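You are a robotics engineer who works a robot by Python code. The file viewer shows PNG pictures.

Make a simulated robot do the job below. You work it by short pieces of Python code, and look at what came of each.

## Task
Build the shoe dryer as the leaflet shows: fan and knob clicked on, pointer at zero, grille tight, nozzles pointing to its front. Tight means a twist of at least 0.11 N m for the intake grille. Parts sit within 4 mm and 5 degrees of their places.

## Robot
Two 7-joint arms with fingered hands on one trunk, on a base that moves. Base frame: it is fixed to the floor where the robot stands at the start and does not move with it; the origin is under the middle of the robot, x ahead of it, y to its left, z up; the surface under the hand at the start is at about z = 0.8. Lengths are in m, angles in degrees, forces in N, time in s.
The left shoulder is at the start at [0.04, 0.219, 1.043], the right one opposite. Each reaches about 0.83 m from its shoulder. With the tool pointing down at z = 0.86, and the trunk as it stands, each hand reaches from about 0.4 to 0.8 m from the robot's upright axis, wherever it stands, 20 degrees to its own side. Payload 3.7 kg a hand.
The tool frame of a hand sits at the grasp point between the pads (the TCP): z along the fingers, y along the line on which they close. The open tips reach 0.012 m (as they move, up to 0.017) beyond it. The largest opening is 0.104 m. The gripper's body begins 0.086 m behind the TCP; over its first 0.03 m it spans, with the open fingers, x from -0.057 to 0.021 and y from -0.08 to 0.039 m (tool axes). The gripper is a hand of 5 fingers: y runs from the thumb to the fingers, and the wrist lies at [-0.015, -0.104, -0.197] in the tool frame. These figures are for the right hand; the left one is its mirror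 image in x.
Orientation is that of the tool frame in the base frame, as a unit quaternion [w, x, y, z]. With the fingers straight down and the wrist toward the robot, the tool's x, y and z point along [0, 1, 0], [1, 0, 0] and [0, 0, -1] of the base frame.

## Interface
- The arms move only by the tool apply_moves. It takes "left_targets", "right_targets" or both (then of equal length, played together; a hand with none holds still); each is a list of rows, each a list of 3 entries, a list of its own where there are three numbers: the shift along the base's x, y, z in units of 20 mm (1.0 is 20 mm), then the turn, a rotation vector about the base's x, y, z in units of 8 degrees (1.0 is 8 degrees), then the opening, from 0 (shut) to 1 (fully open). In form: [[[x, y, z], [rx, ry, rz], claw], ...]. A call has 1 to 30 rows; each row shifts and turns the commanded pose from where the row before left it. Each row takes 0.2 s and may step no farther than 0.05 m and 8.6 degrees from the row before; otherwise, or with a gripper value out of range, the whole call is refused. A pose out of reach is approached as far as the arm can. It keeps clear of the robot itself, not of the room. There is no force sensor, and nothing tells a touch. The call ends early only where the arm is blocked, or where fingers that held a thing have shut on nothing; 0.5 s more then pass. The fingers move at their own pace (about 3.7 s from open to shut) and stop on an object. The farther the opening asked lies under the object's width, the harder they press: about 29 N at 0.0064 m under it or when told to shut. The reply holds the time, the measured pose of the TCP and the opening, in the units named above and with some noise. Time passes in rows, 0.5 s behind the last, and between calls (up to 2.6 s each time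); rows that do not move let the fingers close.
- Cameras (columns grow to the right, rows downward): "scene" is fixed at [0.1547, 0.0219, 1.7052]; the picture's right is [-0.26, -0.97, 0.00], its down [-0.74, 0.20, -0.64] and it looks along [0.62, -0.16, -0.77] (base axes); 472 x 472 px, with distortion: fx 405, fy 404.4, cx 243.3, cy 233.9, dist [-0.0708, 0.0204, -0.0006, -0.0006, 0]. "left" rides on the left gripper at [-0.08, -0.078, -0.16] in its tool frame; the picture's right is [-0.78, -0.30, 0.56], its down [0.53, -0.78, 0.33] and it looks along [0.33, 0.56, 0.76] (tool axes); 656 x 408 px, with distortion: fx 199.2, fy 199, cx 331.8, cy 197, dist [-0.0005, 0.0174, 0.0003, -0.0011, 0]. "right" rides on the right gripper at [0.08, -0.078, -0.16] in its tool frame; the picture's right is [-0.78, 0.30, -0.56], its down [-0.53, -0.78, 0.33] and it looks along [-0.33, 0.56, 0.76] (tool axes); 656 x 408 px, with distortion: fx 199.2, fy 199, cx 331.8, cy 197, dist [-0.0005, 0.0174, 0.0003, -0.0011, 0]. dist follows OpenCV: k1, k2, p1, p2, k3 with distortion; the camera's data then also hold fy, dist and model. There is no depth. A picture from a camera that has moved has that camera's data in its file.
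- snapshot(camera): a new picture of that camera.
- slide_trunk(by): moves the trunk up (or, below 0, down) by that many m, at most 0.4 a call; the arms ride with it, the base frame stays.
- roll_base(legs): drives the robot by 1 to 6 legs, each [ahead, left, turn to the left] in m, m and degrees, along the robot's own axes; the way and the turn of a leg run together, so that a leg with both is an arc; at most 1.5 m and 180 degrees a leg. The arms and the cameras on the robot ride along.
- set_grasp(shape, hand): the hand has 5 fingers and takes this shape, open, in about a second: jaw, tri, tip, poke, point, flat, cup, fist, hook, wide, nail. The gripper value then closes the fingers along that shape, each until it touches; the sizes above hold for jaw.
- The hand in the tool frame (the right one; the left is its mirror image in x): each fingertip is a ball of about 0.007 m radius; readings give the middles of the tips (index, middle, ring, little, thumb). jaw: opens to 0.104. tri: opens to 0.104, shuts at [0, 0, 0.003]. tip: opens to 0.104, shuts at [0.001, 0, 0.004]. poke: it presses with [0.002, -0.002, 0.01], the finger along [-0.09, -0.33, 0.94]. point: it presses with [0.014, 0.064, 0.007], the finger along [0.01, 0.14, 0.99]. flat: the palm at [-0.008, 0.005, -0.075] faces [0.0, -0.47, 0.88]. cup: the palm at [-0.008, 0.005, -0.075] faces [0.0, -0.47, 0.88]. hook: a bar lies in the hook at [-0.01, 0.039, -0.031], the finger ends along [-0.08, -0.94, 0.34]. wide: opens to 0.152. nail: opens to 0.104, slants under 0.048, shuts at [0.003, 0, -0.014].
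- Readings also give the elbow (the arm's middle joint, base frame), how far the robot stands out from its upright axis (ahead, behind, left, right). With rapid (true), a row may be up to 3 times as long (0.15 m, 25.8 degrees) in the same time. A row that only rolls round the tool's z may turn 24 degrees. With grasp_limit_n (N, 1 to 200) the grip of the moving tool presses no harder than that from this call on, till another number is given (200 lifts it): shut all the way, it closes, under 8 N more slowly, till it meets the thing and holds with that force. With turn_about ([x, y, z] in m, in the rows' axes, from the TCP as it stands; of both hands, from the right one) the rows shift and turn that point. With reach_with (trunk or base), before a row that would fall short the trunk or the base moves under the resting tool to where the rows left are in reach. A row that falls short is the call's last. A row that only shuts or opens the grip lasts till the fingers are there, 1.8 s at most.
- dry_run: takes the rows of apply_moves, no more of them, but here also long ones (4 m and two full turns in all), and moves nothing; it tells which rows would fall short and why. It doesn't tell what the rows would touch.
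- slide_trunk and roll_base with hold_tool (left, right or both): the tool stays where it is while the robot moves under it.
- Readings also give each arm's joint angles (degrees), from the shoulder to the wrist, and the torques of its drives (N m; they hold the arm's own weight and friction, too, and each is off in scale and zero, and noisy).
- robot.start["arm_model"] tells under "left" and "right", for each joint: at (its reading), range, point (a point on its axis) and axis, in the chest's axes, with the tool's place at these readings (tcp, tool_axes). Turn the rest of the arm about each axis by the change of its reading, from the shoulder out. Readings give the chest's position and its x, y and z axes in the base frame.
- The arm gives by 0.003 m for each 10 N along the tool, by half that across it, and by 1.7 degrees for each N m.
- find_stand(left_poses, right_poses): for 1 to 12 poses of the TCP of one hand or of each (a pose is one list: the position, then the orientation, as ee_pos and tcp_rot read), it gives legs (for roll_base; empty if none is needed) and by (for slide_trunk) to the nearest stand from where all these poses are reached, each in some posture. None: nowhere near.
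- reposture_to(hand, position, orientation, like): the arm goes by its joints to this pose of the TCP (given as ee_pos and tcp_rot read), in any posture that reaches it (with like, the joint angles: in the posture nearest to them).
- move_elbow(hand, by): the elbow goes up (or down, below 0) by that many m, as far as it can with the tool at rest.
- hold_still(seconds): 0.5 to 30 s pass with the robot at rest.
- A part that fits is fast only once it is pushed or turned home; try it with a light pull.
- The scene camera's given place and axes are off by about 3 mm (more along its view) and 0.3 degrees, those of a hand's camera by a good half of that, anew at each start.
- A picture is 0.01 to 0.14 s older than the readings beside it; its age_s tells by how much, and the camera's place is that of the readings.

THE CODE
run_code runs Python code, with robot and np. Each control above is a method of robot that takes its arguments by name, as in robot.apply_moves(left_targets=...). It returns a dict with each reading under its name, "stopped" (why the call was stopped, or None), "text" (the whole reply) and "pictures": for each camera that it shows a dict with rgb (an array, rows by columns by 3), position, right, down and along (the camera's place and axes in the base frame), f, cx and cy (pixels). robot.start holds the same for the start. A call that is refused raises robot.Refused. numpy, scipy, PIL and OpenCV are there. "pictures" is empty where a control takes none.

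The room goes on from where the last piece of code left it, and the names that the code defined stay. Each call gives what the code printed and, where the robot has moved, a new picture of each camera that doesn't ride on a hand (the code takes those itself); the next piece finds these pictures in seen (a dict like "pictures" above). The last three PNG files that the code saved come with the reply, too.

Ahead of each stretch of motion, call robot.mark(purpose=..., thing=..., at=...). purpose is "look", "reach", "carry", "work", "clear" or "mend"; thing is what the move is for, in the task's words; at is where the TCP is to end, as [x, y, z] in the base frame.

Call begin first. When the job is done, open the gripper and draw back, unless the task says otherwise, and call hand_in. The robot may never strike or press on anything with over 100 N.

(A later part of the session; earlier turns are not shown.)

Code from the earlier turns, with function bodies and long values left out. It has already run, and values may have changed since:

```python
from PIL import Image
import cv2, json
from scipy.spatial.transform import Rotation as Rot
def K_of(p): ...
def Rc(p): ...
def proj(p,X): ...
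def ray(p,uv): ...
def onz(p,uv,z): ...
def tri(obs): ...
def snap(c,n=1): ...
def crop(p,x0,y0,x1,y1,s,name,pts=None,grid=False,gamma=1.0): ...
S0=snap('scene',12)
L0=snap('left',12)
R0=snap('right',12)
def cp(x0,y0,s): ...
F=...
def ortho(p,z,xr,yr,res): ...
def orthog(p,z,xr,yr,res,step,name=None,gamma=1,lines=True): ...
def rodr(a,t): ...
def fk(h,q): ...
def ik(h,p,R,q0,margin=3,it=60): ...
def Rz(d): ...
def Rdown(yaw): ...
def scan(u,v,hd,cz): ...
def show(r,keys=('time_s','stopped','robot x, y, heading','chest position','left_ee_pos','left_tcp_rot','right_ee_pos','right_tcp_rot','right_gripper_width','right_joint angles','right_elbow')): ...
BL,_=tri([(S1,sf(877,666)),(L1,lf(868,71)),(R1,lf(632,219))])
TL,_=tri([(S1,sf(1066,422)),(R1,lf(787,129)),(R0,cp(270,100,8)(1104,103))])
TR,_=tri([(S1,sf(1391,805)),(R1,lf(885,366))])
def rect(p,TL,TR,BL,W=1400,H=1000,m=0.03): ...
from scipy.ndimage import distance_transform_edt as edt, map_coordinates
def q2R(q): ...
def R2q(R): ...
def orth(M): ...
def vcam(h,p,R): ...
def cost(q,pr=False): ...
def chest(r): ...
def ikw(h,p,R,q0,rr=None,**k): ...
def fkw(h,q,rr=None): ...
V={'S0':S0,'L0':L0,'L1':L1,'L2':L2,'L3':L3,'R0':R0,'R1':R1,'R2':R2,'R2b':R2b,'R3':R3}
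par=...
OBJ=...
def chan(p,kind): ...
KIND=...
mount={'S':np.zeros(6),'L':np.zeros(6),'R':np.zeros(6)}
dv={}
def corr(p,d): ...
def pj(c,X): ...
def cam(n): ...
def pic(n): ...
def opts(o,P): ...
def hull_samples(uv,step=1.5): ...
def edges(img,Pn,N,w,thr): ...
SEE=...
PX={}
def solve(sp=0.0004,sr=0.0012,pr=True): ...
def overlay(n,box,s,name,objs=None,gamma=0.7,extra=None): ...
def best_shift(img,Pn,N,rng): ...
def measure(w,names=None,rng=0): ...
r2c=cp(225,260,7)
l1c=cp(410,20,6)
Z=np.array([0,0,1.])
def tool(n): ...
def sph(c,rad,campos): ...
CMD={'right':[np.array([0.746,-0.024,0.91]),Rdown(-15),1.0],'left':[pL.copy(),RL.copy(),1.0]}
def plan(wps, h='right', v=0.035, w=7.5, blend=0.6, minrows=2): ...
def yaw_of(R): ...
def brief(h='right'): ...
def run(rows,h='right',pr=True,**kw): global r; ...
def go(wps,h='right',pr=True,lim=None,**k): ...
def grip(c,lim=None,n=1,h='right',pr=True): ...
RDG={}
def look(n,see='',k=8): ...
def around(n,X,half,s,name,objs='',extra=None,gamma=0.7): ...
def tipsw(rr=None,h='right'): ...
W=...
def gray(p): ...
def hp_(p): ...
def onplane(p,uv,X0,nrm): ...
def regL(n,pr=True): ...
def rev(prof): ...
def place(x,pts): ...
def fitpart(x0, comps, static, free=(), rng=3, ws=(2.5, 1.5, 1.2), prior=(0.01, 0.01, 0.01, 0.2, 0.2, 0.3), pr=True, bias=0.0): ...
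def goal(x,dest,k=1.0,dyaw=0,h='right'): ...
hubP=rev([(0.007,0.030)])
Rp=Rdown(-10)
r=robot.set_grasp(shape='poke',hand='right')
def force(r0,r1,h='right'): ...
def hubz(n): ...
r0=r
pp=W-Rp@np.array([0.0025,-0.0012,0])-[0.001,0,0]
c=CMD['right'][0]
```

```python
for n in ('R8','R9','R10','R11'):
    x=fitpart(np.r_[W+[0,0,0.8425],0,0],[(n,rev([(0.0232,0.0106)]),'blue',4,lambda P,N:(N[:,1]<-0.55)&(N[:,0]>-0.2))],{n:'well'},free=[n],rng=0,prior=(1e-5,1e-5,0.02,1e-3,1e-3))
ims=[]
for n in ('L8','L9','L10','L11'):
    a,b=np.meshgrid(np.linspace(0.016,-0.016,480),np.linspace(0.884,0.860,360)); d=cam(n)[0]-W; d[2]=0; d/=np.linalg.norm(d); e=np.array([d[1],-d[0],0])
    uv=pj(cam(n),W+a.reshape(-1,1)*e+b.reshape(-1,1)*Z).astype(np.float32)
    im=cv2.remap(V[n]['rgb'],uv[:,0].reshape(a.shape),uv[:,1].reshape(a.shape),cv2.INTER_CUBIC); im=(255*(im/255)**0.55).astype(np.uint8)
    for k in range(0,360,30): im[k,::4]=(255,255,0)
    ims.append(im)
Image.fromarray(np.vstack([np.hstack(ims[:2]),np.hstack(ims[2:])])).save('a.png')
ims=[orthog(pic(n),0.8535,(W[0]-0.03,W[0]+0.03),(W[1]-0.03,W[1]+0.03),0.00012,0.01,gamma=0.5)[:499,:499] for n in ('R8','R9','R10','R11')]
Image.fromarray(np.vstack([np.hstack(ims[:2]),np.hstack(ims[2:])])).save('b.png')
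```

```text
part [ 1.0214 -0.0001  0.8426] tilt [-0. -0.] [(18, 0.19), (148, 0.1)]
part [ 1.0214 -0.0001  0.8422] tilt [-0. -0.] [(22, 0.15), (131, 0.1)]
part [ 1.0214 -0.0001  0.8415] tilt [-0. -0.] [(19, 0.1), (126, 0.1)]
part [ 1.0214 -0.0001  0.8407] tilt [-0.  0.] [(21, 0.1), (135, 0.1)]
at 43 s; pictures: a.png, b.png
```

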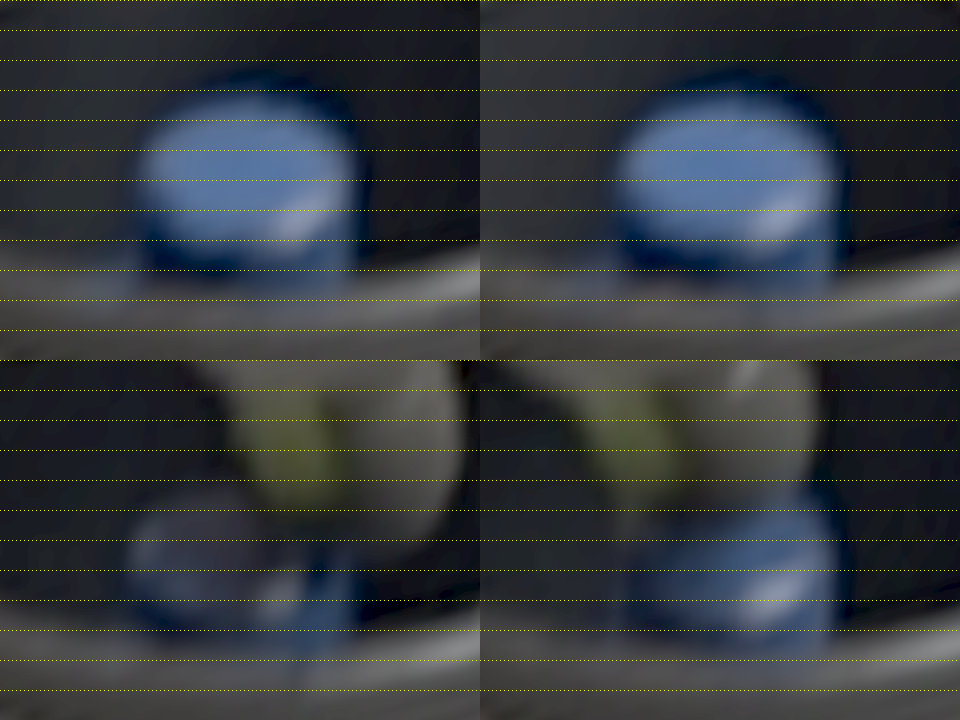

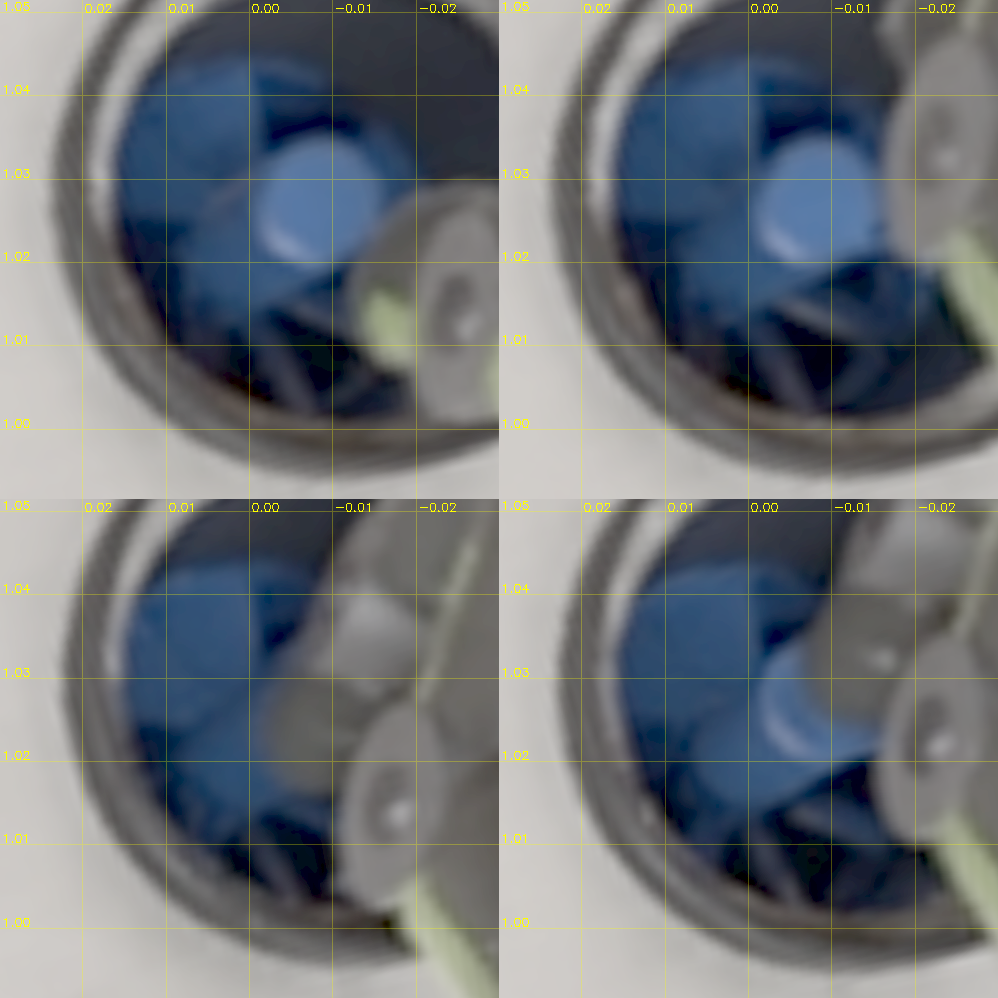

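```python
go([(pp+[-0.003,0,0.863],Rp,1,0.003)])
print(force(r0,r),tipsw()[0])
look('R12'); look('L12'); regL('L12')
robot.mark(purpose='clear',thing='fan',at=[W[0],W[1],0.91])
go([(pp+[0,0,0.885],Rp,1,0.012),(pp+[0,0,0.912],Rp,1,0.02)])
look('R13'); look('L13'); regL('L13')
def side(ns,C,hw,z0,z1,name,sc=15000,gamma=0.55,cols=2,step=0.002):
    ims=[]
    for n in ns:
        a,b=np.meshgrid(np.linspace(hw,-hw,int(2*hw*sc)),np.linspace(z1,z0,int(round((z1-z0)*sc)))); d=cam(n)[0]-C; d[2]=0; d/=np.linalg.norm(d); e=np.array([d[1],-d[0],0])
        uv=pj(cam(n),C*[1,1,0]+a.reshape(-1,1)*e+b.reshape(-1,1)*Z).astype(np.float32)
        im=cv2.remap(V[n]['rgb'],uv[:,0].reshape(a.shape),uv[:,1].reshape(a.shape),cv2.INTER_CUBIC); im=(255*(im/255)**gamma).astype(np.uint8)
        for k in np.arange(0,im.shape[0],step*sc): im[int(k),::6]=(255,255,0); cv2.putText(im,f'{z1-k/sc:.3f}',(0,int(k)+10),0,0.35,(255,255,0),1)
        im[::6,im.shape[1]//2]=(255,255,0); ims.append(im)
    while len(ims)%cols: ims.append(ims[0]*0)
    Image.fromarray(np.vstack([np.hstack(ims[i:i+cols]) for i in range(0,len(ims),cols)])).save(name)
side(['L9','L11','L12','L13'],W,0.016,0.86,0.884,'a.png')
print(hubz('L9'),hubz('L13'))
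for n in ('R12','R13'):
    x=fitpart(np.r_[W+[0,0,0.8415],0,0],[(n,rev([(0.0232,0.0106)]),'blue',4,lambda P,N:(N[:,1]<-0.55)&(N[:,0]>-0.2))],{n:'well'},free=[n],rng=0,prior=(1e-5,1e-5,0.02,1e-3,1e-3))
crop(V['R13'],220,170,440,400,5,'b.png',grid=20);
```

```text
t=44.5 stop=None pos=[ 1.0249 -0.0043  0.8794] err_mm=[ 6.7 -1.5 16.4] yaw=-10.3 rerr=[-0.14 -1.61 -0.3 ] w=0.0001
  q=[37.7, 37.4, -39.6, 98.4, 43.0, -67.2, 14.0] tau=[-1.5, 2.75, -5.11, -2.14, 1.13, -3.17, -0.39] elb=[0.6276, 0.0014, 1.0117] cz=1.2075
  tips=[[0.003, -0.0043, 0.0002], [-0.0089, -0.0047, -0.0471], [-0.0256, -0.0067, -0.0546], [-0.0367, -0.0086, -0.0625], [0.0066, -0.0039, -0.0413]]
[ -3.1   4.8 -29.9] [ 1.0212 -0.0006  0.8791]
regL L12 32 label resid px [-0.5195 -0.247 ] [-0.39  0.27 -1.87] [ 0.088 -0.065 -0.031]
t=46.1 stop=None pos=[ 1.0212 -0.0021  0.9108] err_mm=[ 0.   0.7 -1.2] yaw=-10.1 rerr=[ 0.09  0.07 -0.14] w=0.0001
  q=[41.2, 37.7, -38.9, 101.1, 45.2, -73.7, 15.4] tau=[13.88, 2.24, 6.96, 4.65, -0.17, 0.58, -0.18] elb=[0.6364, -0.008, 1.024] cz=1.2086
  tips=[[0.0027, 0.0011, 0.0029], [-0.0089, -0.0047, -0.0471], [-0.0256, -0.0067, -0.0546], [-0.0367, -0.0086, -0.0625], [0.0059, -0.0039, -0.0404]]
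regL L13 34 label resid px [-0.3775 -0.0905] [-0.63  0.34 -0.11] [ 0.016  0.001 -0.051]
0.8728245400553198 0.8717740721470398
part [ 1.0214 -0.0001  0.8414] tilt [-0.  0.] [(22, 0.12), (135, 0.11)]
part [ 1.0214 -0.0001  0.8418] tilt [ 0. -0.] [(22, 0.26), (129, 0.1)]
at 46 s; pictures: scene, a.png, b.png
```

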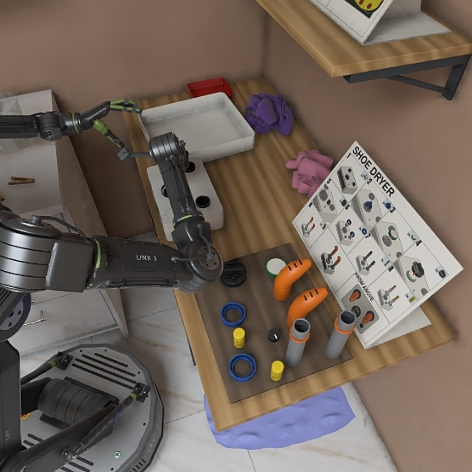

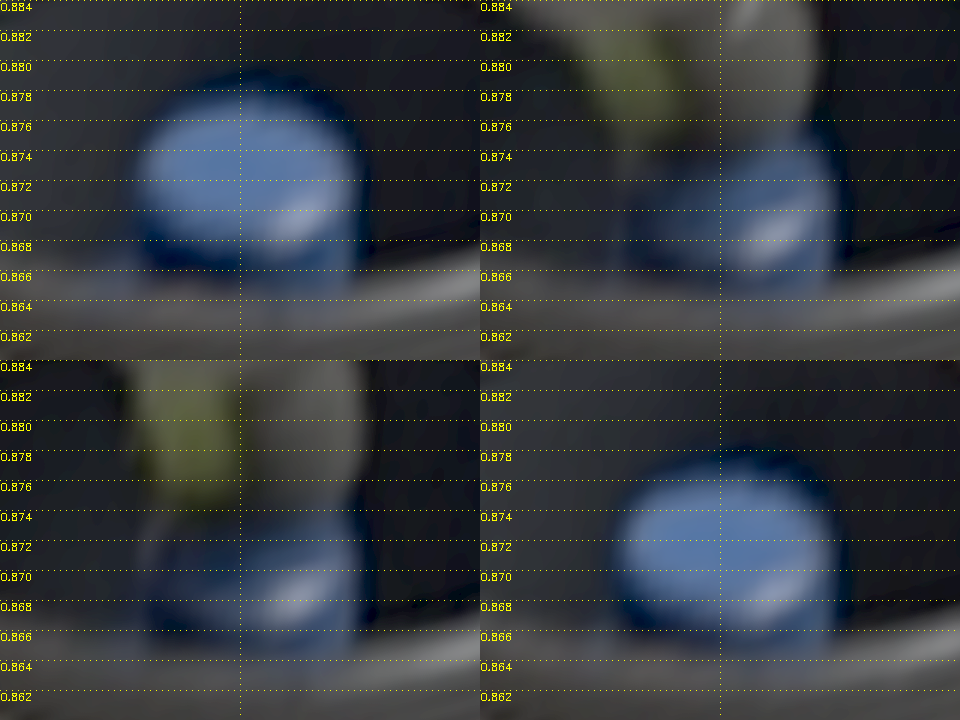

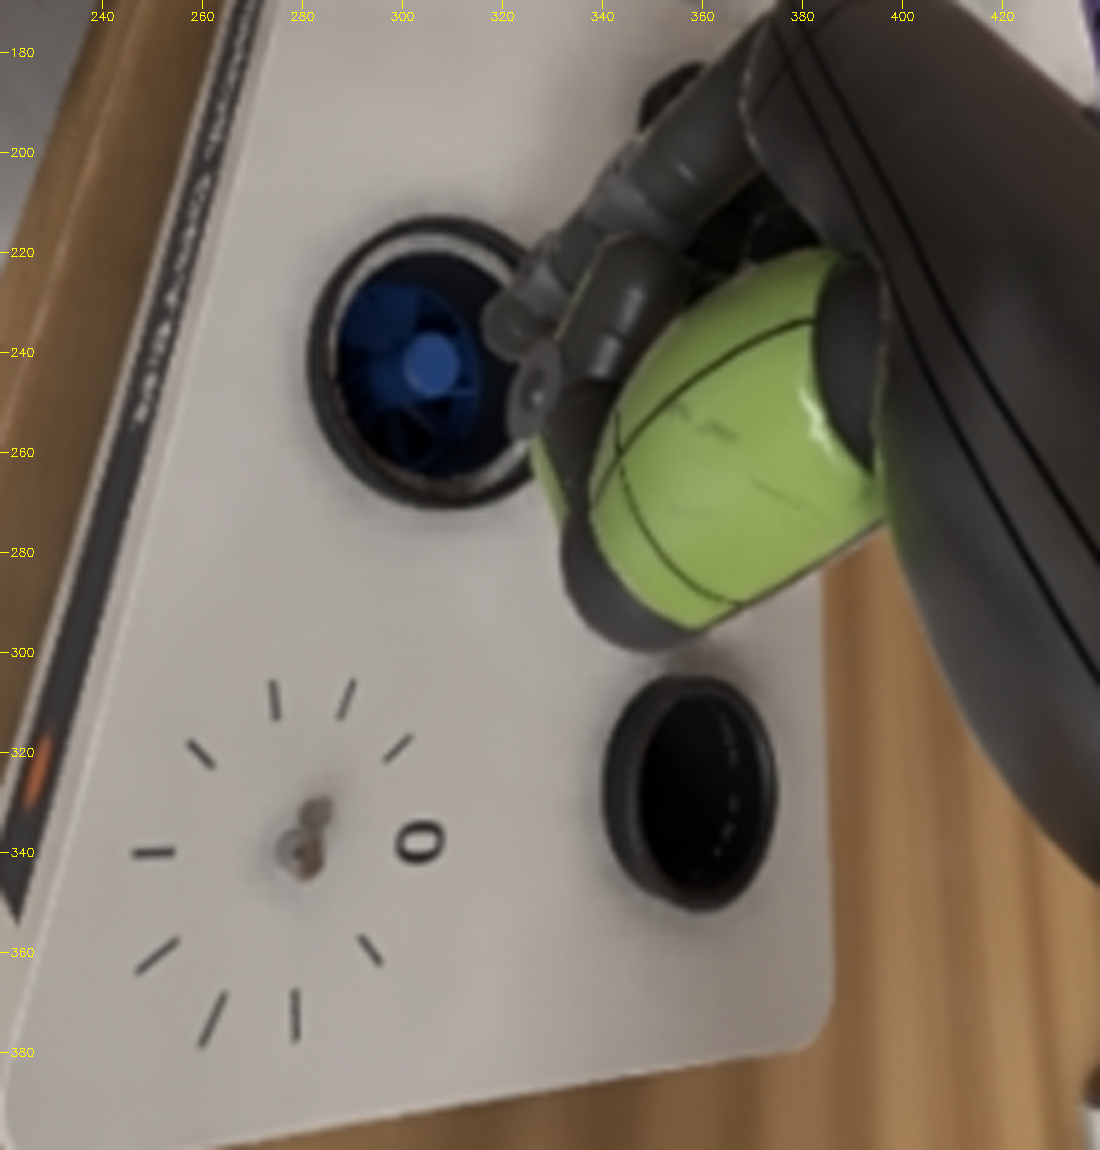

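```python
def omask(p):
    f=p['rgbf']; R_,G_,B_=f[...,0],f[...,1],f[...,2]
    return np.clip(((R_-G_)/(R_+10)-0.34)/0.1+0.5,0,1)*(R_>60)
gx,gy,gz=np.arange(0.52,0.70,0.001),np.arange(-0.32,-0.16,0.001),np.arange(0.812,0.95,0.001)
GG=np.stack(np.meshgrid(gx,gy,gz,indexing='ij'),-1); Xg=GG.reshape(-1,3); votes=np.zeros(len(Xg),int)
for n in ('S0','L0','R0','R1','L1','R2','R3','R4'):
    uv=pj(cam(n),Xg); m=omask(V[n]); H_,W_=m.shape
    if n[0]=='R':
        hm=np.zeros(m.shape,np.uint8); cv2.fillPoly(hm,[np.array([[660,370],[790,320],[1312,560],[1312,816],[940,816],[880,690],[790,550],[590,635],[580,600],[700,470]])//2],1); m=np.maximum(m,hm)
    if n=='S0': m[316:370,284:311]=1
    v=map_coordinates(m,uv.T[::-1],order=1,mode='constant',cval=1); votes+=v<0.5
occ=(votes<=0).reshape(GG.shape[:3])
NZ={}
for nm,sel in (('n1',gx>0.612),('n2',gx<=0.612)):
    Pn=GG[sel][occ[sel]]; NZ[nm]=Pn; print(nm)
    for z in np.arange(0.815,0.94,0.01):
        s=Pn[abs(Pn[:,2]-z)<0.0006]
        if len(s): print(f' z={z:.3f} x {s[:,0].min():.3f}..{s[:,0].max():.3f} (w {np.ptp(s[:,0]):.3f}) y {s[:,1].min():.3f}..{s[:,1].max():.3f} c=({s[:,0].mean():.4f},{s[:,1].mean():.4f})')
im=np.hstack([occ[gx>0.612].sum(0).T[::-1],occ[gx<=0.612].sum(0).T[::-1]]); Image.fromarray((im*5).clip(0,255).astype(np.uint8)).resize((im.shape[1]*4,im.shape[0]*4)).save('a.png')
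nm={id(S0):'S0',id(L0):'L0',id(R0):'R0'}
EX={'n1s1':[('R2',r2c(960,400))],'n1s3':[('R2',r2c(1040,367))],'n2s1':[('R2',r2c(1044,704))],'n2s2':[('R2',r2c(1089,685))],'n2s3':[('R2',r2c(1127,665))],'n1tip':[('R2',r2c(1078,330))],'n2tip':[('R2',r2c(1165,612))],'knobline':[('R2',r2c(709,864)),('L1',l1c(1351,252))]}
for k in ('tube1','tube2','n1s1','n1s3','n1tip','n2s1','n2s2','n2s3','n2tip','knobline','grilleTop'):
    X,e=tri([(pic(nm[id(p)]),uv) for p,uv in F[k]]+[(pic(n),uv) for n,uv in EX.get(k,[])]); print(k,X,np.array(e).ravel())
crop(V['L6'],400,0,656,300,4,'b.png',grid=20,gamma=0.6);
```

```text
n1
 z=0.815 x 0.629..0.669 (w 0.040) y -0.242..-0.194 c=(0.6487,-0.2181)
 z=0.825 x 0.612..0.670 (w 0.058) y -0.304..-0.193 c=(0.6482,-0.2234)
 z=0.835 x 0.613..0.671 (w 0.058) y -0.302..-0.193 c=(0.6465,-0.2262)
 z=0.845 x 0.615..0.686 (w 0.071) y -0.300..-0.193 c=(0.6475,-0.2222)
 z=0.855 x 0.618..0.671 (w 0.053) y -0.298..-0.193 c=(0.6501,-0.2167)
 z=0.865 x 0.629..0.699 (w 0.070) y -0.289..-0.194 c=(0.6510,-0.2212)
 z=0.875 x 0.629..0.698 (w 0.069) y -0.287..-0.195 c=(0.6510,-0.2278)
 z=0.885 x 0.629..0.673 (w 0.044) y -0.277..-0.196 c=(0.6511,-0.2324)
 z=0.895 x 0.628..0.673 (w 0.045) y -0.282..-0.198 c=(0.6513,-0.2377)
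 z=0.905 x 0.631..0.675 (w 0.044) y -0.284..-0.201 c=(0.6512,-0.2429)
 z=0.915 x 0.635..0.669 (w 0.034) y -0.283..-0.209 c=(0.6510,-0.2479)
 z=0.925 x 0.639..0.662 (w 0.023) y -0.276..-0.217 c=(0.6506,-0.2488)
 z=0.935 x 0.647..0.653 (w 0.006) y -0.260..-0.234 c=(0.6503,-0.2457)
n2
 z=0.815 x 0.545..0.584 (w 0.039) y -0.246..-0.201 c=(0.5650,-0.2237)
 z=0.825 x 0.545..0.587 (w 0.042) y -0.246..-0.200 c=(0.5659,-0.2234)
 z=0.835 x 0.540..0.587 (w 0.047) y -0.248..-0.200 c=(0.5655,-0.2233)
 z=0.845 x 0.540..0.588 (w 0.048) y -0.254..-0.201 c=(0.5652,-0.2236)
 z=0.855 x 0.540..0.588 (w 0.048) y -0.264..-0.201 c=(0.5657,-0.2251)
 z=0.865 x 0.541..0.588 (w 0.047) y -0.273..-0.202 c=(0.5665,-0.2291)
 z=0.875 x 0.543..0.590 (w 0.047) y -0.280..-0.203 c=(0.5670,-0.2341)
 z=0.885 x 0.543..0.590 (w 0.047) y -0.286..-0.204 c=(0.5670,-0.2391)
 z=0.895 x 0.544..0.590 (w 0.046) y -0.291..-0.205 c=(0.5673,-0.2435)
 z=0.905 x 0.546..0.606 (w 0.060) y -0.292..-0.199 c=(0.5677,-0.2470)
 z=0.915 x 0.552..0.608 (w 0.056) y -0.290..-0.199 c=(0.5685,-0.2490)
 z=0.925 x 0.559..0.610 (w 0.051) y -0.285..-0.199 c=(0.5704,-0.2452)
 z=0.935 x 0.565..0.611 (w 0.046) y -0.272..-0.200 c=(0.5828,-0.2275)
tube1 [ 0.4767 -0.186   0.979 ] [ 0.   0.2  0.1 -0.1]
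tube2 [ 0.4707 -0.2823  0.9775] [-0.  -0.2 -0.1  0.1]
n1s1 [ 0.6519 -0.2279  0.9168] [ 0.   0.2 -0.1 -0.1  0.1 -0.1  0.1 -0.1]
n1s3 [ 0.6544 -0.2545  0.9281] [-0.  -0.  -0.2  0.1  0.1 -0.1]
n1tip [ 0.6562 -0.2799  0.9218] [-0.5 -0.8 -0.   0.7  0.   0.4]
n2s1 [ 0.5672 -0.2357  0.9164] [ 0.2  0.1 -0.1 -0.  -0.2 -0.1  0.1 -0.2]
n2s2 [ 0.5683 -0.249   0.9234] [-0.   0.1 -0.  -0.2 -0.2  0.1  0.1 -0.2]
n2s3 [ 0.5696 -0.2617  0.9282] [ 0.1 -0.1 -0.3 -0.   0.1 -0.1]
n2tip [ 0.5712 -0.2877  0.9219] [-0.2 -0.8 -0.1  0.6 -0.2  0.4]
knobline [ 0.5335 -0.1619  0.8283] [-0.1 -0.   0.  -0.   0.2 -0.1 -0.2  0.3]
grilleTop [ 0.7316 -0.1096  0.8434] [ 0.2  0.6 -0.4  0.2  0.4 -0.3]
at 46 s; pictures: a.png, b.png
```

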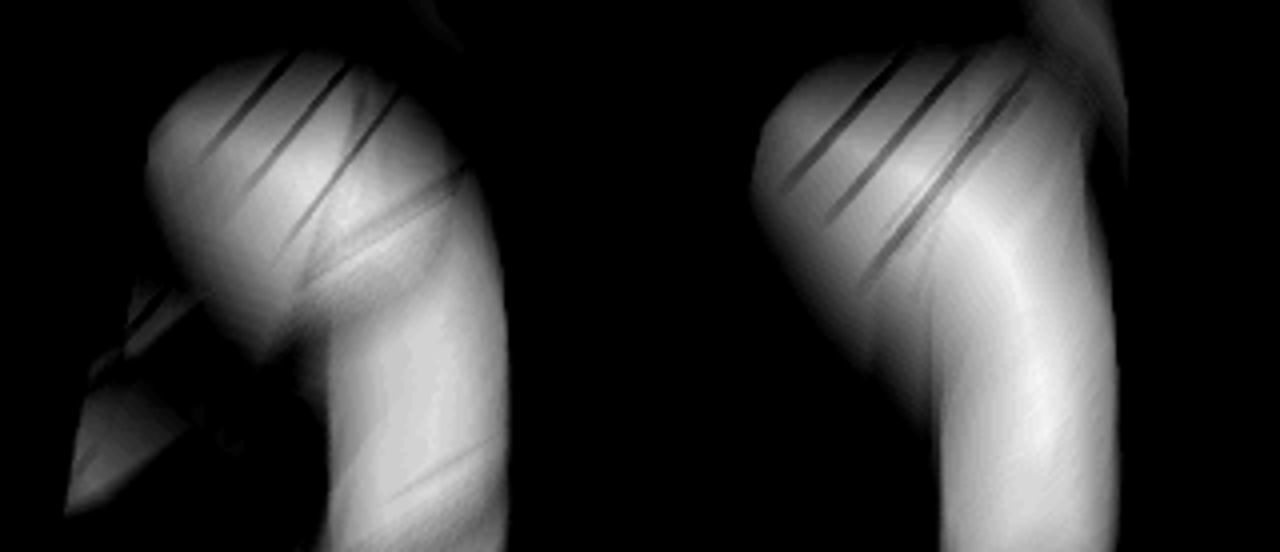

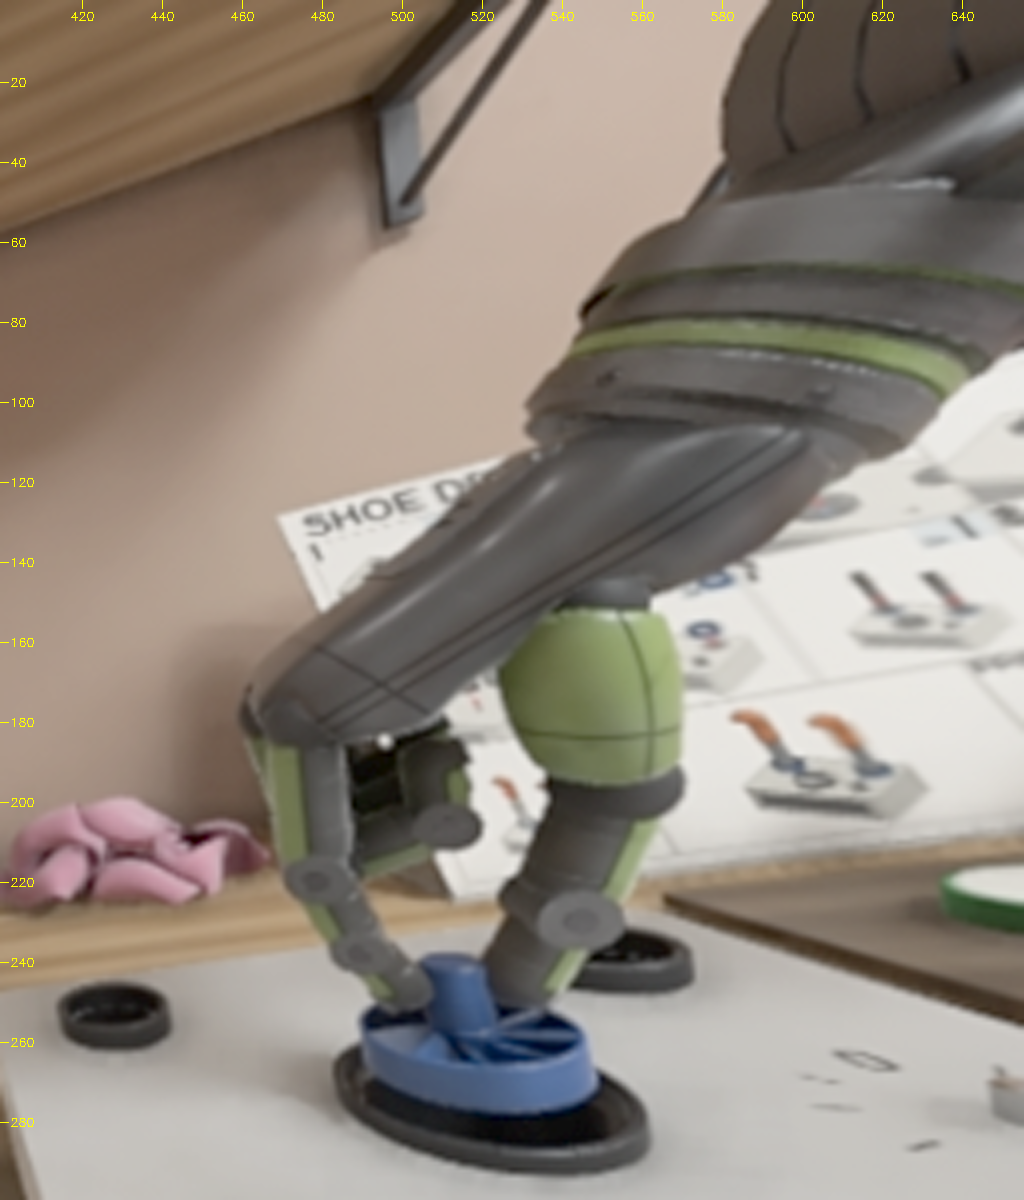

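```python
def caps(a,b,ra,rb=None,n=None):
    a=np.array(a,float);b=np.array(b,float); rb=ra if rb is None else rb; n=n or max(2,int(np.linalg.norm(b-a)/0.008)+1)
    t=np.linspace(0,1,n)[:,None]; return np.c_[a+(b-a)*t,ra+(rb-ra)*t]
def handS(shape,wd):
    y=wd/2+0.007; S=[]
    mcp=[(0.008,0.027,-0.072),(-0.01,0.028,-0.07),(-0.028,0.026,-0.072),(-0.046,0.022,-0.078)]
    tipx=[0.006 if shape!='tip' else 0,-0.011,-0.028,-0.043]; tipz=[0.003,0.004,0,-0.015]
    for i,m in enumerate(mcp):
        S.append(caps(m,(m[0]*0.8-0.003,-0.05,-0.125),0.013,0.016))
        if shape=='jaw' or i==0 or (shape=='tri' and i==1):
            pip=(0.5*(m[0]+tipx[i]),0.022+0.55*y,-0.032); S+= [caps(m,pip,0.009),caps(pip,(tipx[i],y,tipz[i]),0.009,0.007)]
        else:
            pip=(m[0]+0.002,0.03,m[2]+0.042); S+=[caps(m,pip,0.009),caps(pip,(pip[0],-0.003,pip[2]-0.005),0.009)]
    tm=(0.003,-0.026-0.4*y,-0.042); ti=(0,-0.011-0.85*y,-0.012)
    S+=[caps((0,-0.028,-0.075),tm,0.02,0.016),caps(tm,ti,0.012,0.011),caps(ti,(0,-y,0.003),0.01,0.008)]
    wr=np.array([-0.015,-0.104,-0.197]); ax=np.array([0,0.603,0.798]); e2=np.array([0,0.798,-0.603])
    for t,rr in((0.06,0.033),(0.08,0.028)):
        for a in np.linspace(0,2*np.pi,14,endpoint=False): S.append([np.r_[wr+ax*t+rr*(np.cos(a)*e2+np.sin(a)*np.array([1,0,0])),0.01]])
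    S+=[[np.r_[wr,0.058]],[[0.083,-0.083,-0.168,0.024]],caps((0.083,-0.083,-0.168),wr+ax*0.05,0.008)]
    return np.concatenate(S)
def nozS(ax,z0=0.811,hd=-85):
    d=np.r_[np.cos(np.radians(hd)),np.sin(np.radians(hd)),0]; k=[(0,0.012,0.021),(0,0.04,0.021),(0.004,0.065,0.021),(0.018,0.088,0.021),(0.04,0.103,0.016),(0.06,0.11,0.009)]
    P_=[np.r_[ax,z0]+d*s+Z*z for s,z,_ in k]
    return np.concatenate([caps(P_[i],P_[i+1],k[i][2],k[i+1][2]) for i in range(5)])
OB={'n1':nozS((0.650,-0.2155)),'n2':nozS((0.5655,-0.223))}
CY={'t1':(0.4767,-0.186,0.021,0.979),'t2':(0.4707,-0.2823,0.021,0.979),'y1':(par['y1x'],par['y1y'],0.013,0.865),'y2':(par['y2x'],par['y2y'],0.013,0.865),'r1':(par['r1x'],par['r1y'],0.03,0.828),'r2':(par['r2x'],par['r2y'],0.03,0.828),
 'g':(par['gx'],par['gy'],0.035,0.83),'gfin':(par['gx'],par['gy'],0.026,0.844),'k':(par['kx'],par['ky'],0.014,0.829)}
nl=np.cross(TR-TL,BL-TL); nl/=np.linalg.norm(nl); nl*=np.sign(nl[1])
def clear(p,R,S,skip=(),q=None):
    C=np.array(p)+S[:,:3]@R.T; rr=S[:,3]; out={}
    if q is not None:
        pts=fkw('right',q)[2]; A=np.concatenate([caps(pts[3],pts[4],0.06,0.045),caps(pts[4],pts[5],0.045),caps(pts[2],pts[3],0.055)]); C=np.r_[C,A[:,:3]]; rr=np.r_[rr,A[:,3]]
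    for k,O in OB.items():
        if k not in skip: out[k]=(np.linalg.norm(C[:,None]-O[None,:,:3],axis=2)-rr[:,None]-O[None,:,3]).min()
    for k,(x_,y_,ra,zt) in CY.items():
        if k in skip: continue
        dr=np.hypot(C[:,0]-x_,C[:,1]-y_)-ra; dz=C[:,2]-zt; out[k]=(np.hypot(np.maximum(dr,0),np.maximum(dz,0))+np.minimum(np.maximum(dr,dz),0)-rr).min()
    s=(C[:,0]<0.93)&(C[:,0]>0.42)&(C[:,2]<1.12)
    if s.any(): out['leaf']=(((C-TL)@nl-rr)[s]).min()
    k=min(out,key=out.get); return k,round(float(out[k])*1000)
rr_=RDG['L6']; S=handS('tip',0.012); C=np.array(rr_['right_ee_pos'])+S[:,:3]@q2R(rr_['right_tcp_rot']).T
overlay('L6',(400,0,656,300),4,'b.png','',0.6,[sph(c,s,cam('L6')[0]) for c,s in zip(C,S[:,3])])
for sh in('tri','tip'):
    print(sh,[(y,)+clear([par['flx'],par['fly'],0.825],Rdown(y),handS(sh,0.07)) for y in range(-150,111,15)])
```

```text
tri [(-150, 'n1', 1), (-135, 'n1', -7), (-120, 'n1', -8), (-105, 'n1', -10), (-90, 'n1', -5), (-75, 'n1', 0), (-60, 'n1', 3), (-45, 'n1', 4), (-30, 'n1', 4), (-15, 'n1', -2), (0, 'n1', -4), (15, 'n1', -1), (30, 'n1', 4), (45, 'n1', 10), (60, 'n1', 21), (75, 'n1', 28), (90, 'g', 30), (105, 'g', 30)]
tip [(-150, 'n1', 1), (-135, 'n1', -7), (-120, 'n1', -8), (-105, 'n1', -10), (-90, 'n1', -5), (-75, 'n1', 0), (-60, 'n1', 3), (-45, 'n1', 4), (-30, 'n1', 4), (-15, 'n1', -2), (0, 'n1', -4), (15, 'n1', -1), (30, 'n1', 4), (45, 'n1', 10), (60, 'n1', 21), (75, 'n1', 28), (90, 'g', 31), (105, 'n1', 32)]
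at 46 s; pictures: b.png
```

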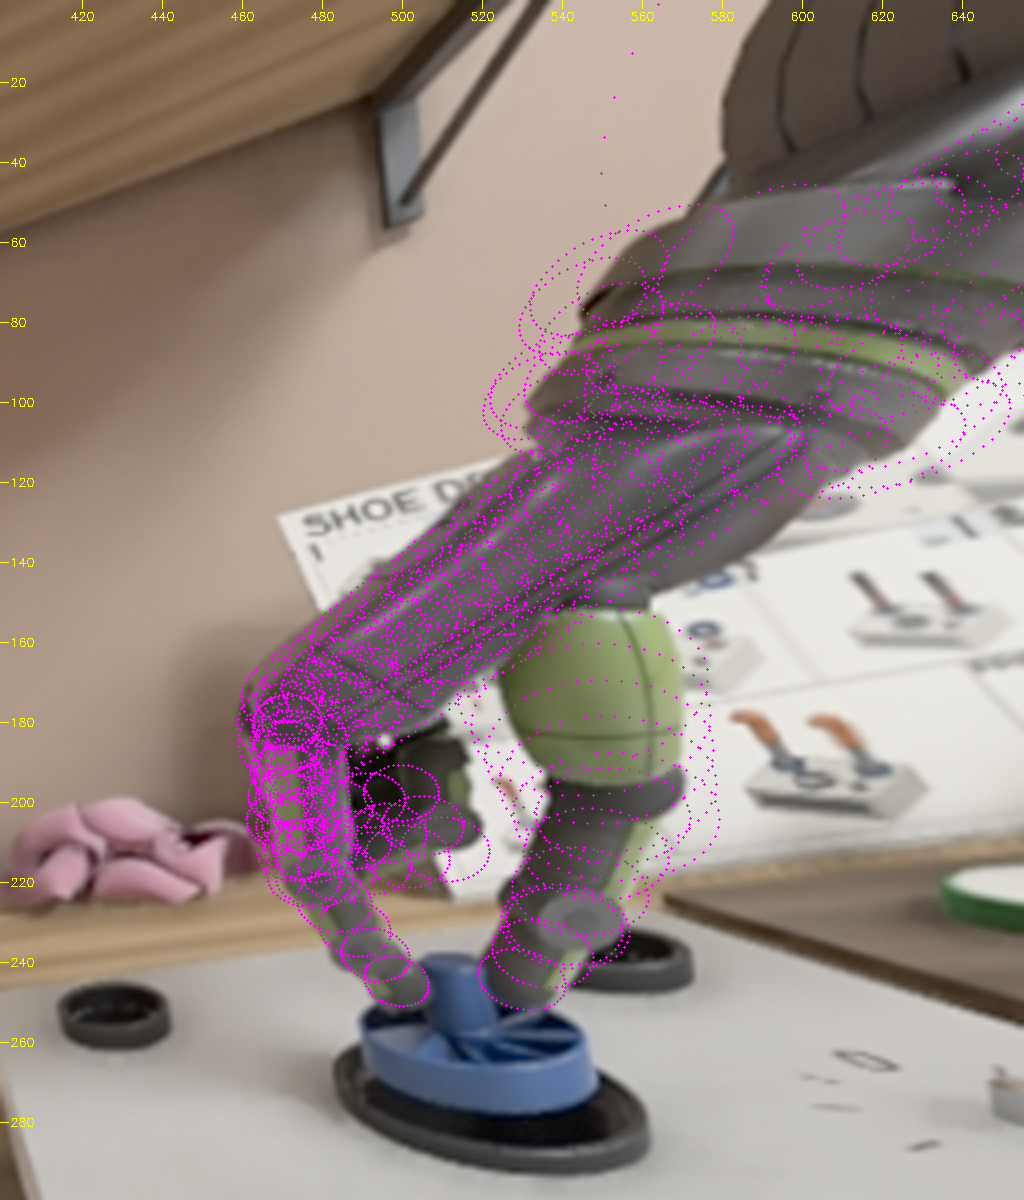

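```python
def Rl(yaw,lean=0,pitch=0): return Rdown(yaw)@rodr((0,1,0),-np.radians(lean))@rodr((1,0,0),np.radians(pitch))
for ln in (8,12,16): print(ln,[(y,)+clear([par['flx'],par['fly'],0.824],Rl(y,ln),handS('tri',0.074)) for y in range(-90,-29,10)])
robot.mark(purpose='reach',thing='filter',at=[par['flx'],par['fly'],0.824])
r=robot.set_grasp(shape='tri',hand='right'); CMD['right'][2]=1.0
Rf=Rl(-60,12); FL=np.array([par['flx'],par['fly'],0])
rows=plan([([0.95,-0.05,0.97],Rl(-22,3),0.72),(FL+[0.05,0.01,0.96],Rl(-55,11),0.72),(FL+[0.012,0,0.875],Rf,0.72,0.02)])
print(robot.dry_run(right_targets=rows)['text'])
q=np.array(r['right_joint angles']); p,R=CMD['right'][:2]
def check(rows,S,skip=()):
    q=np.array(r['right_joint angles']); p,R=CMD['right'][:2]; o=[]
    for s,t,c in rows:
        p=p+np.array(s)*0.02; R=Rot.from_rotvec(np.array(t)*8,degrees=True).as_matrix()@R; q,e=ikw('right',p,R,q,it=15); o.append(clear(p,R,S,skip,q))
    print('clearance',min(o,key=lambda a:a[1]),'end',o[-1],'rows',len(rows),'q',q.round(),round(e,4)); return min(a[1] for a in o)
if check(rows,handS('jaw',0.076))>10:
    run(rows); look('R14','fl g sN'); crop(V['R14'],0,0,656,408,2,'a.png'); around('R14',FL+[0,0,0.82],60,8,'b.png','fl g')
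```

```text
8 [(-90, 'n1', 7), (-80, 'n1', 9), (-70, 'n1', 12), (-60, 'n1', 16), (-50, 'n1', 17), (-40, 'n1', 14), (-30, 'n1', 6)]
12 [(-90, 'n1', 11), (-80, 'n1', 12), (-70, 'n1', 14), (-60, 'n1', 17), (-50, 'n1', 22), (-40, 'n1', 15), (-30, 'n1', 7)]
16 [(-90, 'n1', 14), (-80, 'n1', 15), (-70, 'n1', 16), (-60, 'n1', 19), (-50, 'n1', 23), (-40, 'n1', 15), (-30, 'n1', 7)]
every row is in reach
right fingertips at the last pose, as now bent (base frame): [[0.771, -0.269, 0.869], [0.756, -0.277, 0.872], [0.722, -0.225, 0.933], [0.713, -0.228, 0.942], [0.708, -0.176, 0.872]]
clearance ('n1', 43) end ('n1', 43) rows 17 q [  5.  76. -19. 103.  36. -63.  51.] 0.0
t=50.8 stop=None pos=[ 0.7364 -0.224   0.8751] err_mm=[-1.   0.9  0.1] yaw=-60.0 rerr=[-0.22 -0.06 -0.03] w=0.0745
  q=[5.8, 77.0, -20.6, 103.9, 36.1, -62.7, 52.8] tau=[7.93, 9.53, 8.46, 2.56, -1.0, 0.13, -0.13] elb=[0.4358, -0.0204, 1.1328] cz=1.2078
  tips=[[0.0087, 0.0448, 0.0035], [-0.0086, 0.0452, 0.004], [-0.0256, -0.0067, -0.0546], [-0.0361, -0.0082, -0.0618], [0.0004, -0.0447, 0.0039]]
b.png R14 box (237, 188, 357, 308) 8
at 51 s; pictures: scene, a.png, b.png
```

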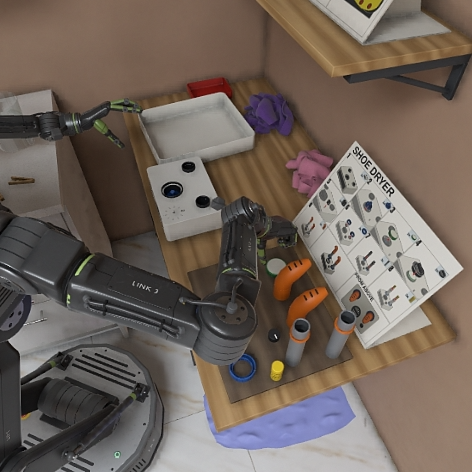

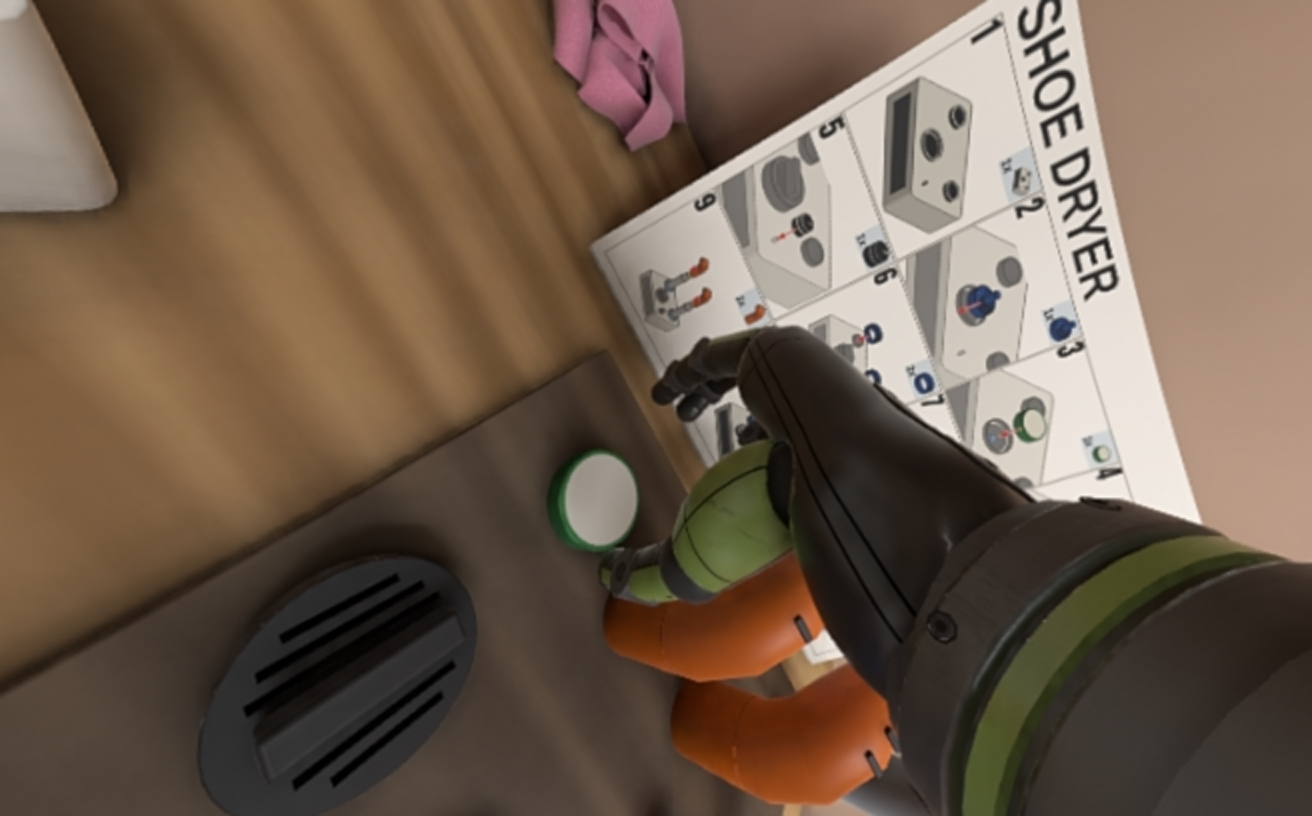

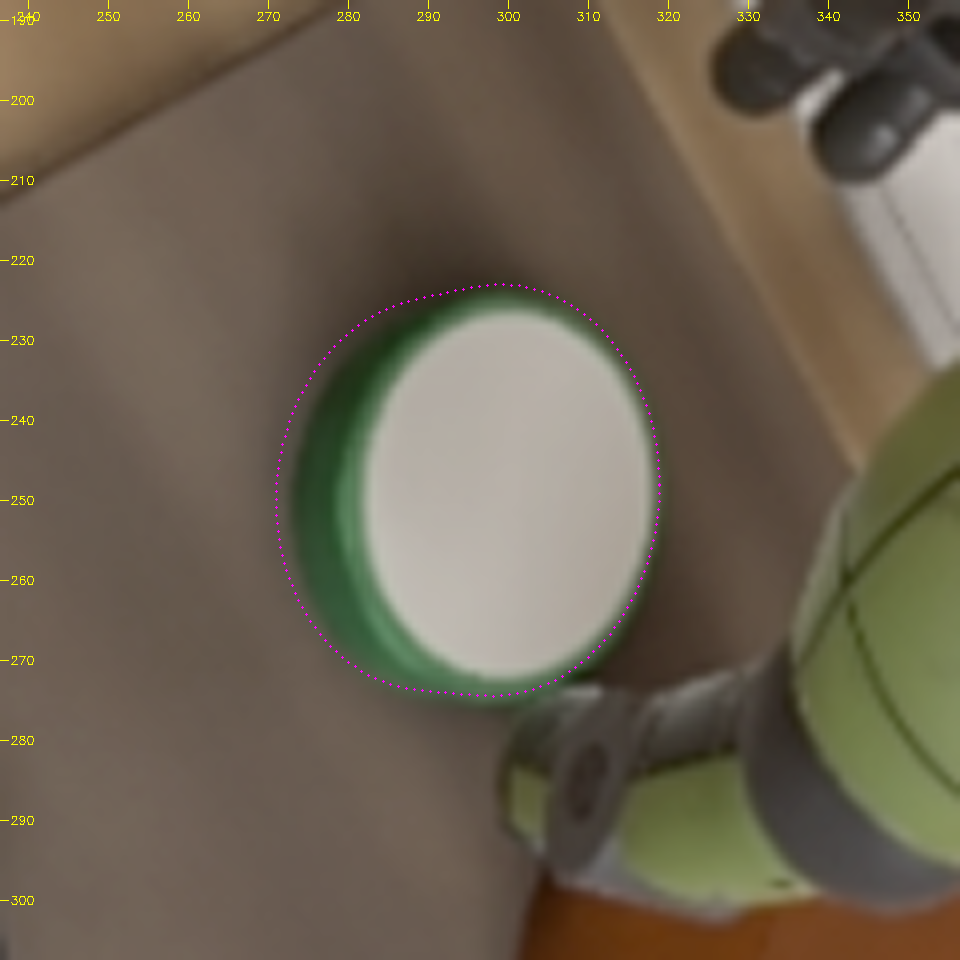

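```python
par['flr']=0.025; OBJ['flw']=('flx','fly',[('flr',('zm','flh'))]); KIND['flw']='light'
for n in('S0','L0','L1','R1'): SEE[n]+=' flw'
SEE['R14']='fl flw g'; SEE['R13']='well sN'; SEE['R6']='well sN'; SEE['R8']='well sN'
for w in(2.5,1.5): measure(w); solve(pr=False)
print({k:round(float(v),4) for k,v in par.items()}); print(mount['R'],dv['R14'])
Image.fromarray(rect(pic('R14'),PX['leafTL'],TR+PX['leafTL']-TL,BL)).save('a.png')
FL=np.array([par['flx'],par['fly'],0])
around('R14',FL+[0,0,0.82],60,8,'b.png','fl flw'); overlay('R14',(85,265,255,408),7,'c.png','g',0.5)
```

```text
{'zm': 0.8108, 'zb': 0.876, 'wx': 1.0205, 'wy': 0.0002, 'wR': 0.0311, 'wh': 0.0061, 'wr': 0.022, 'nx': 0.9493, 'ny': -0.0762, 'fx': 1.1043, 'fy': -0.0624, 'sR': 0.0204, 'sh': 0.009, 'fanx': 0.7334, 'fany': -0.0274, 'fanR': 0.0235, 'fanh': 0.0102, 'hubR': 0.0071, 'hubh': 0.0292, 'r1x': 0.6169, 'r1y': -0.08, 'r2x': 0.4834, 'r2y': -0.0685, 'rR': 0.0299, 'rh': 0.0168, 'y1x': 0.5457, 'y1y': -0.0771, 'y2x': 0.4501, 'y2y': -0.1373, 'yR': 0.0126, 'yh': 0.0536, 'flx': 0.7237, 'fly': -0.2245, 'flR': 0.0281, 'flh': 0.014, 'gx': 0.7316, 'gy': -0.1089, 'gR': 0.0354, 'gh': 0.0174, 'kx': 0.5398, 'ky': -0.1605, 'kR': 0.0142, 'kh': 0.0163, 't1x': 0.483, 't1y': -0.186, 't2x': 0.479, 't2y': -0.286, 'tR': 0.018, 'th': 0.16, 'flr': 0.0254}
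[ 0.0015 -0.0016 -0.0012 -0.0023 -0.0035  0.0004] [-0.0004 -0.0003 -0.0003  0.0004 -0.0007  0.0005]
b.png R14 box (239, 189, 359, 309) 8
at 51 s; pictures: a.png, b.png, c.png
```

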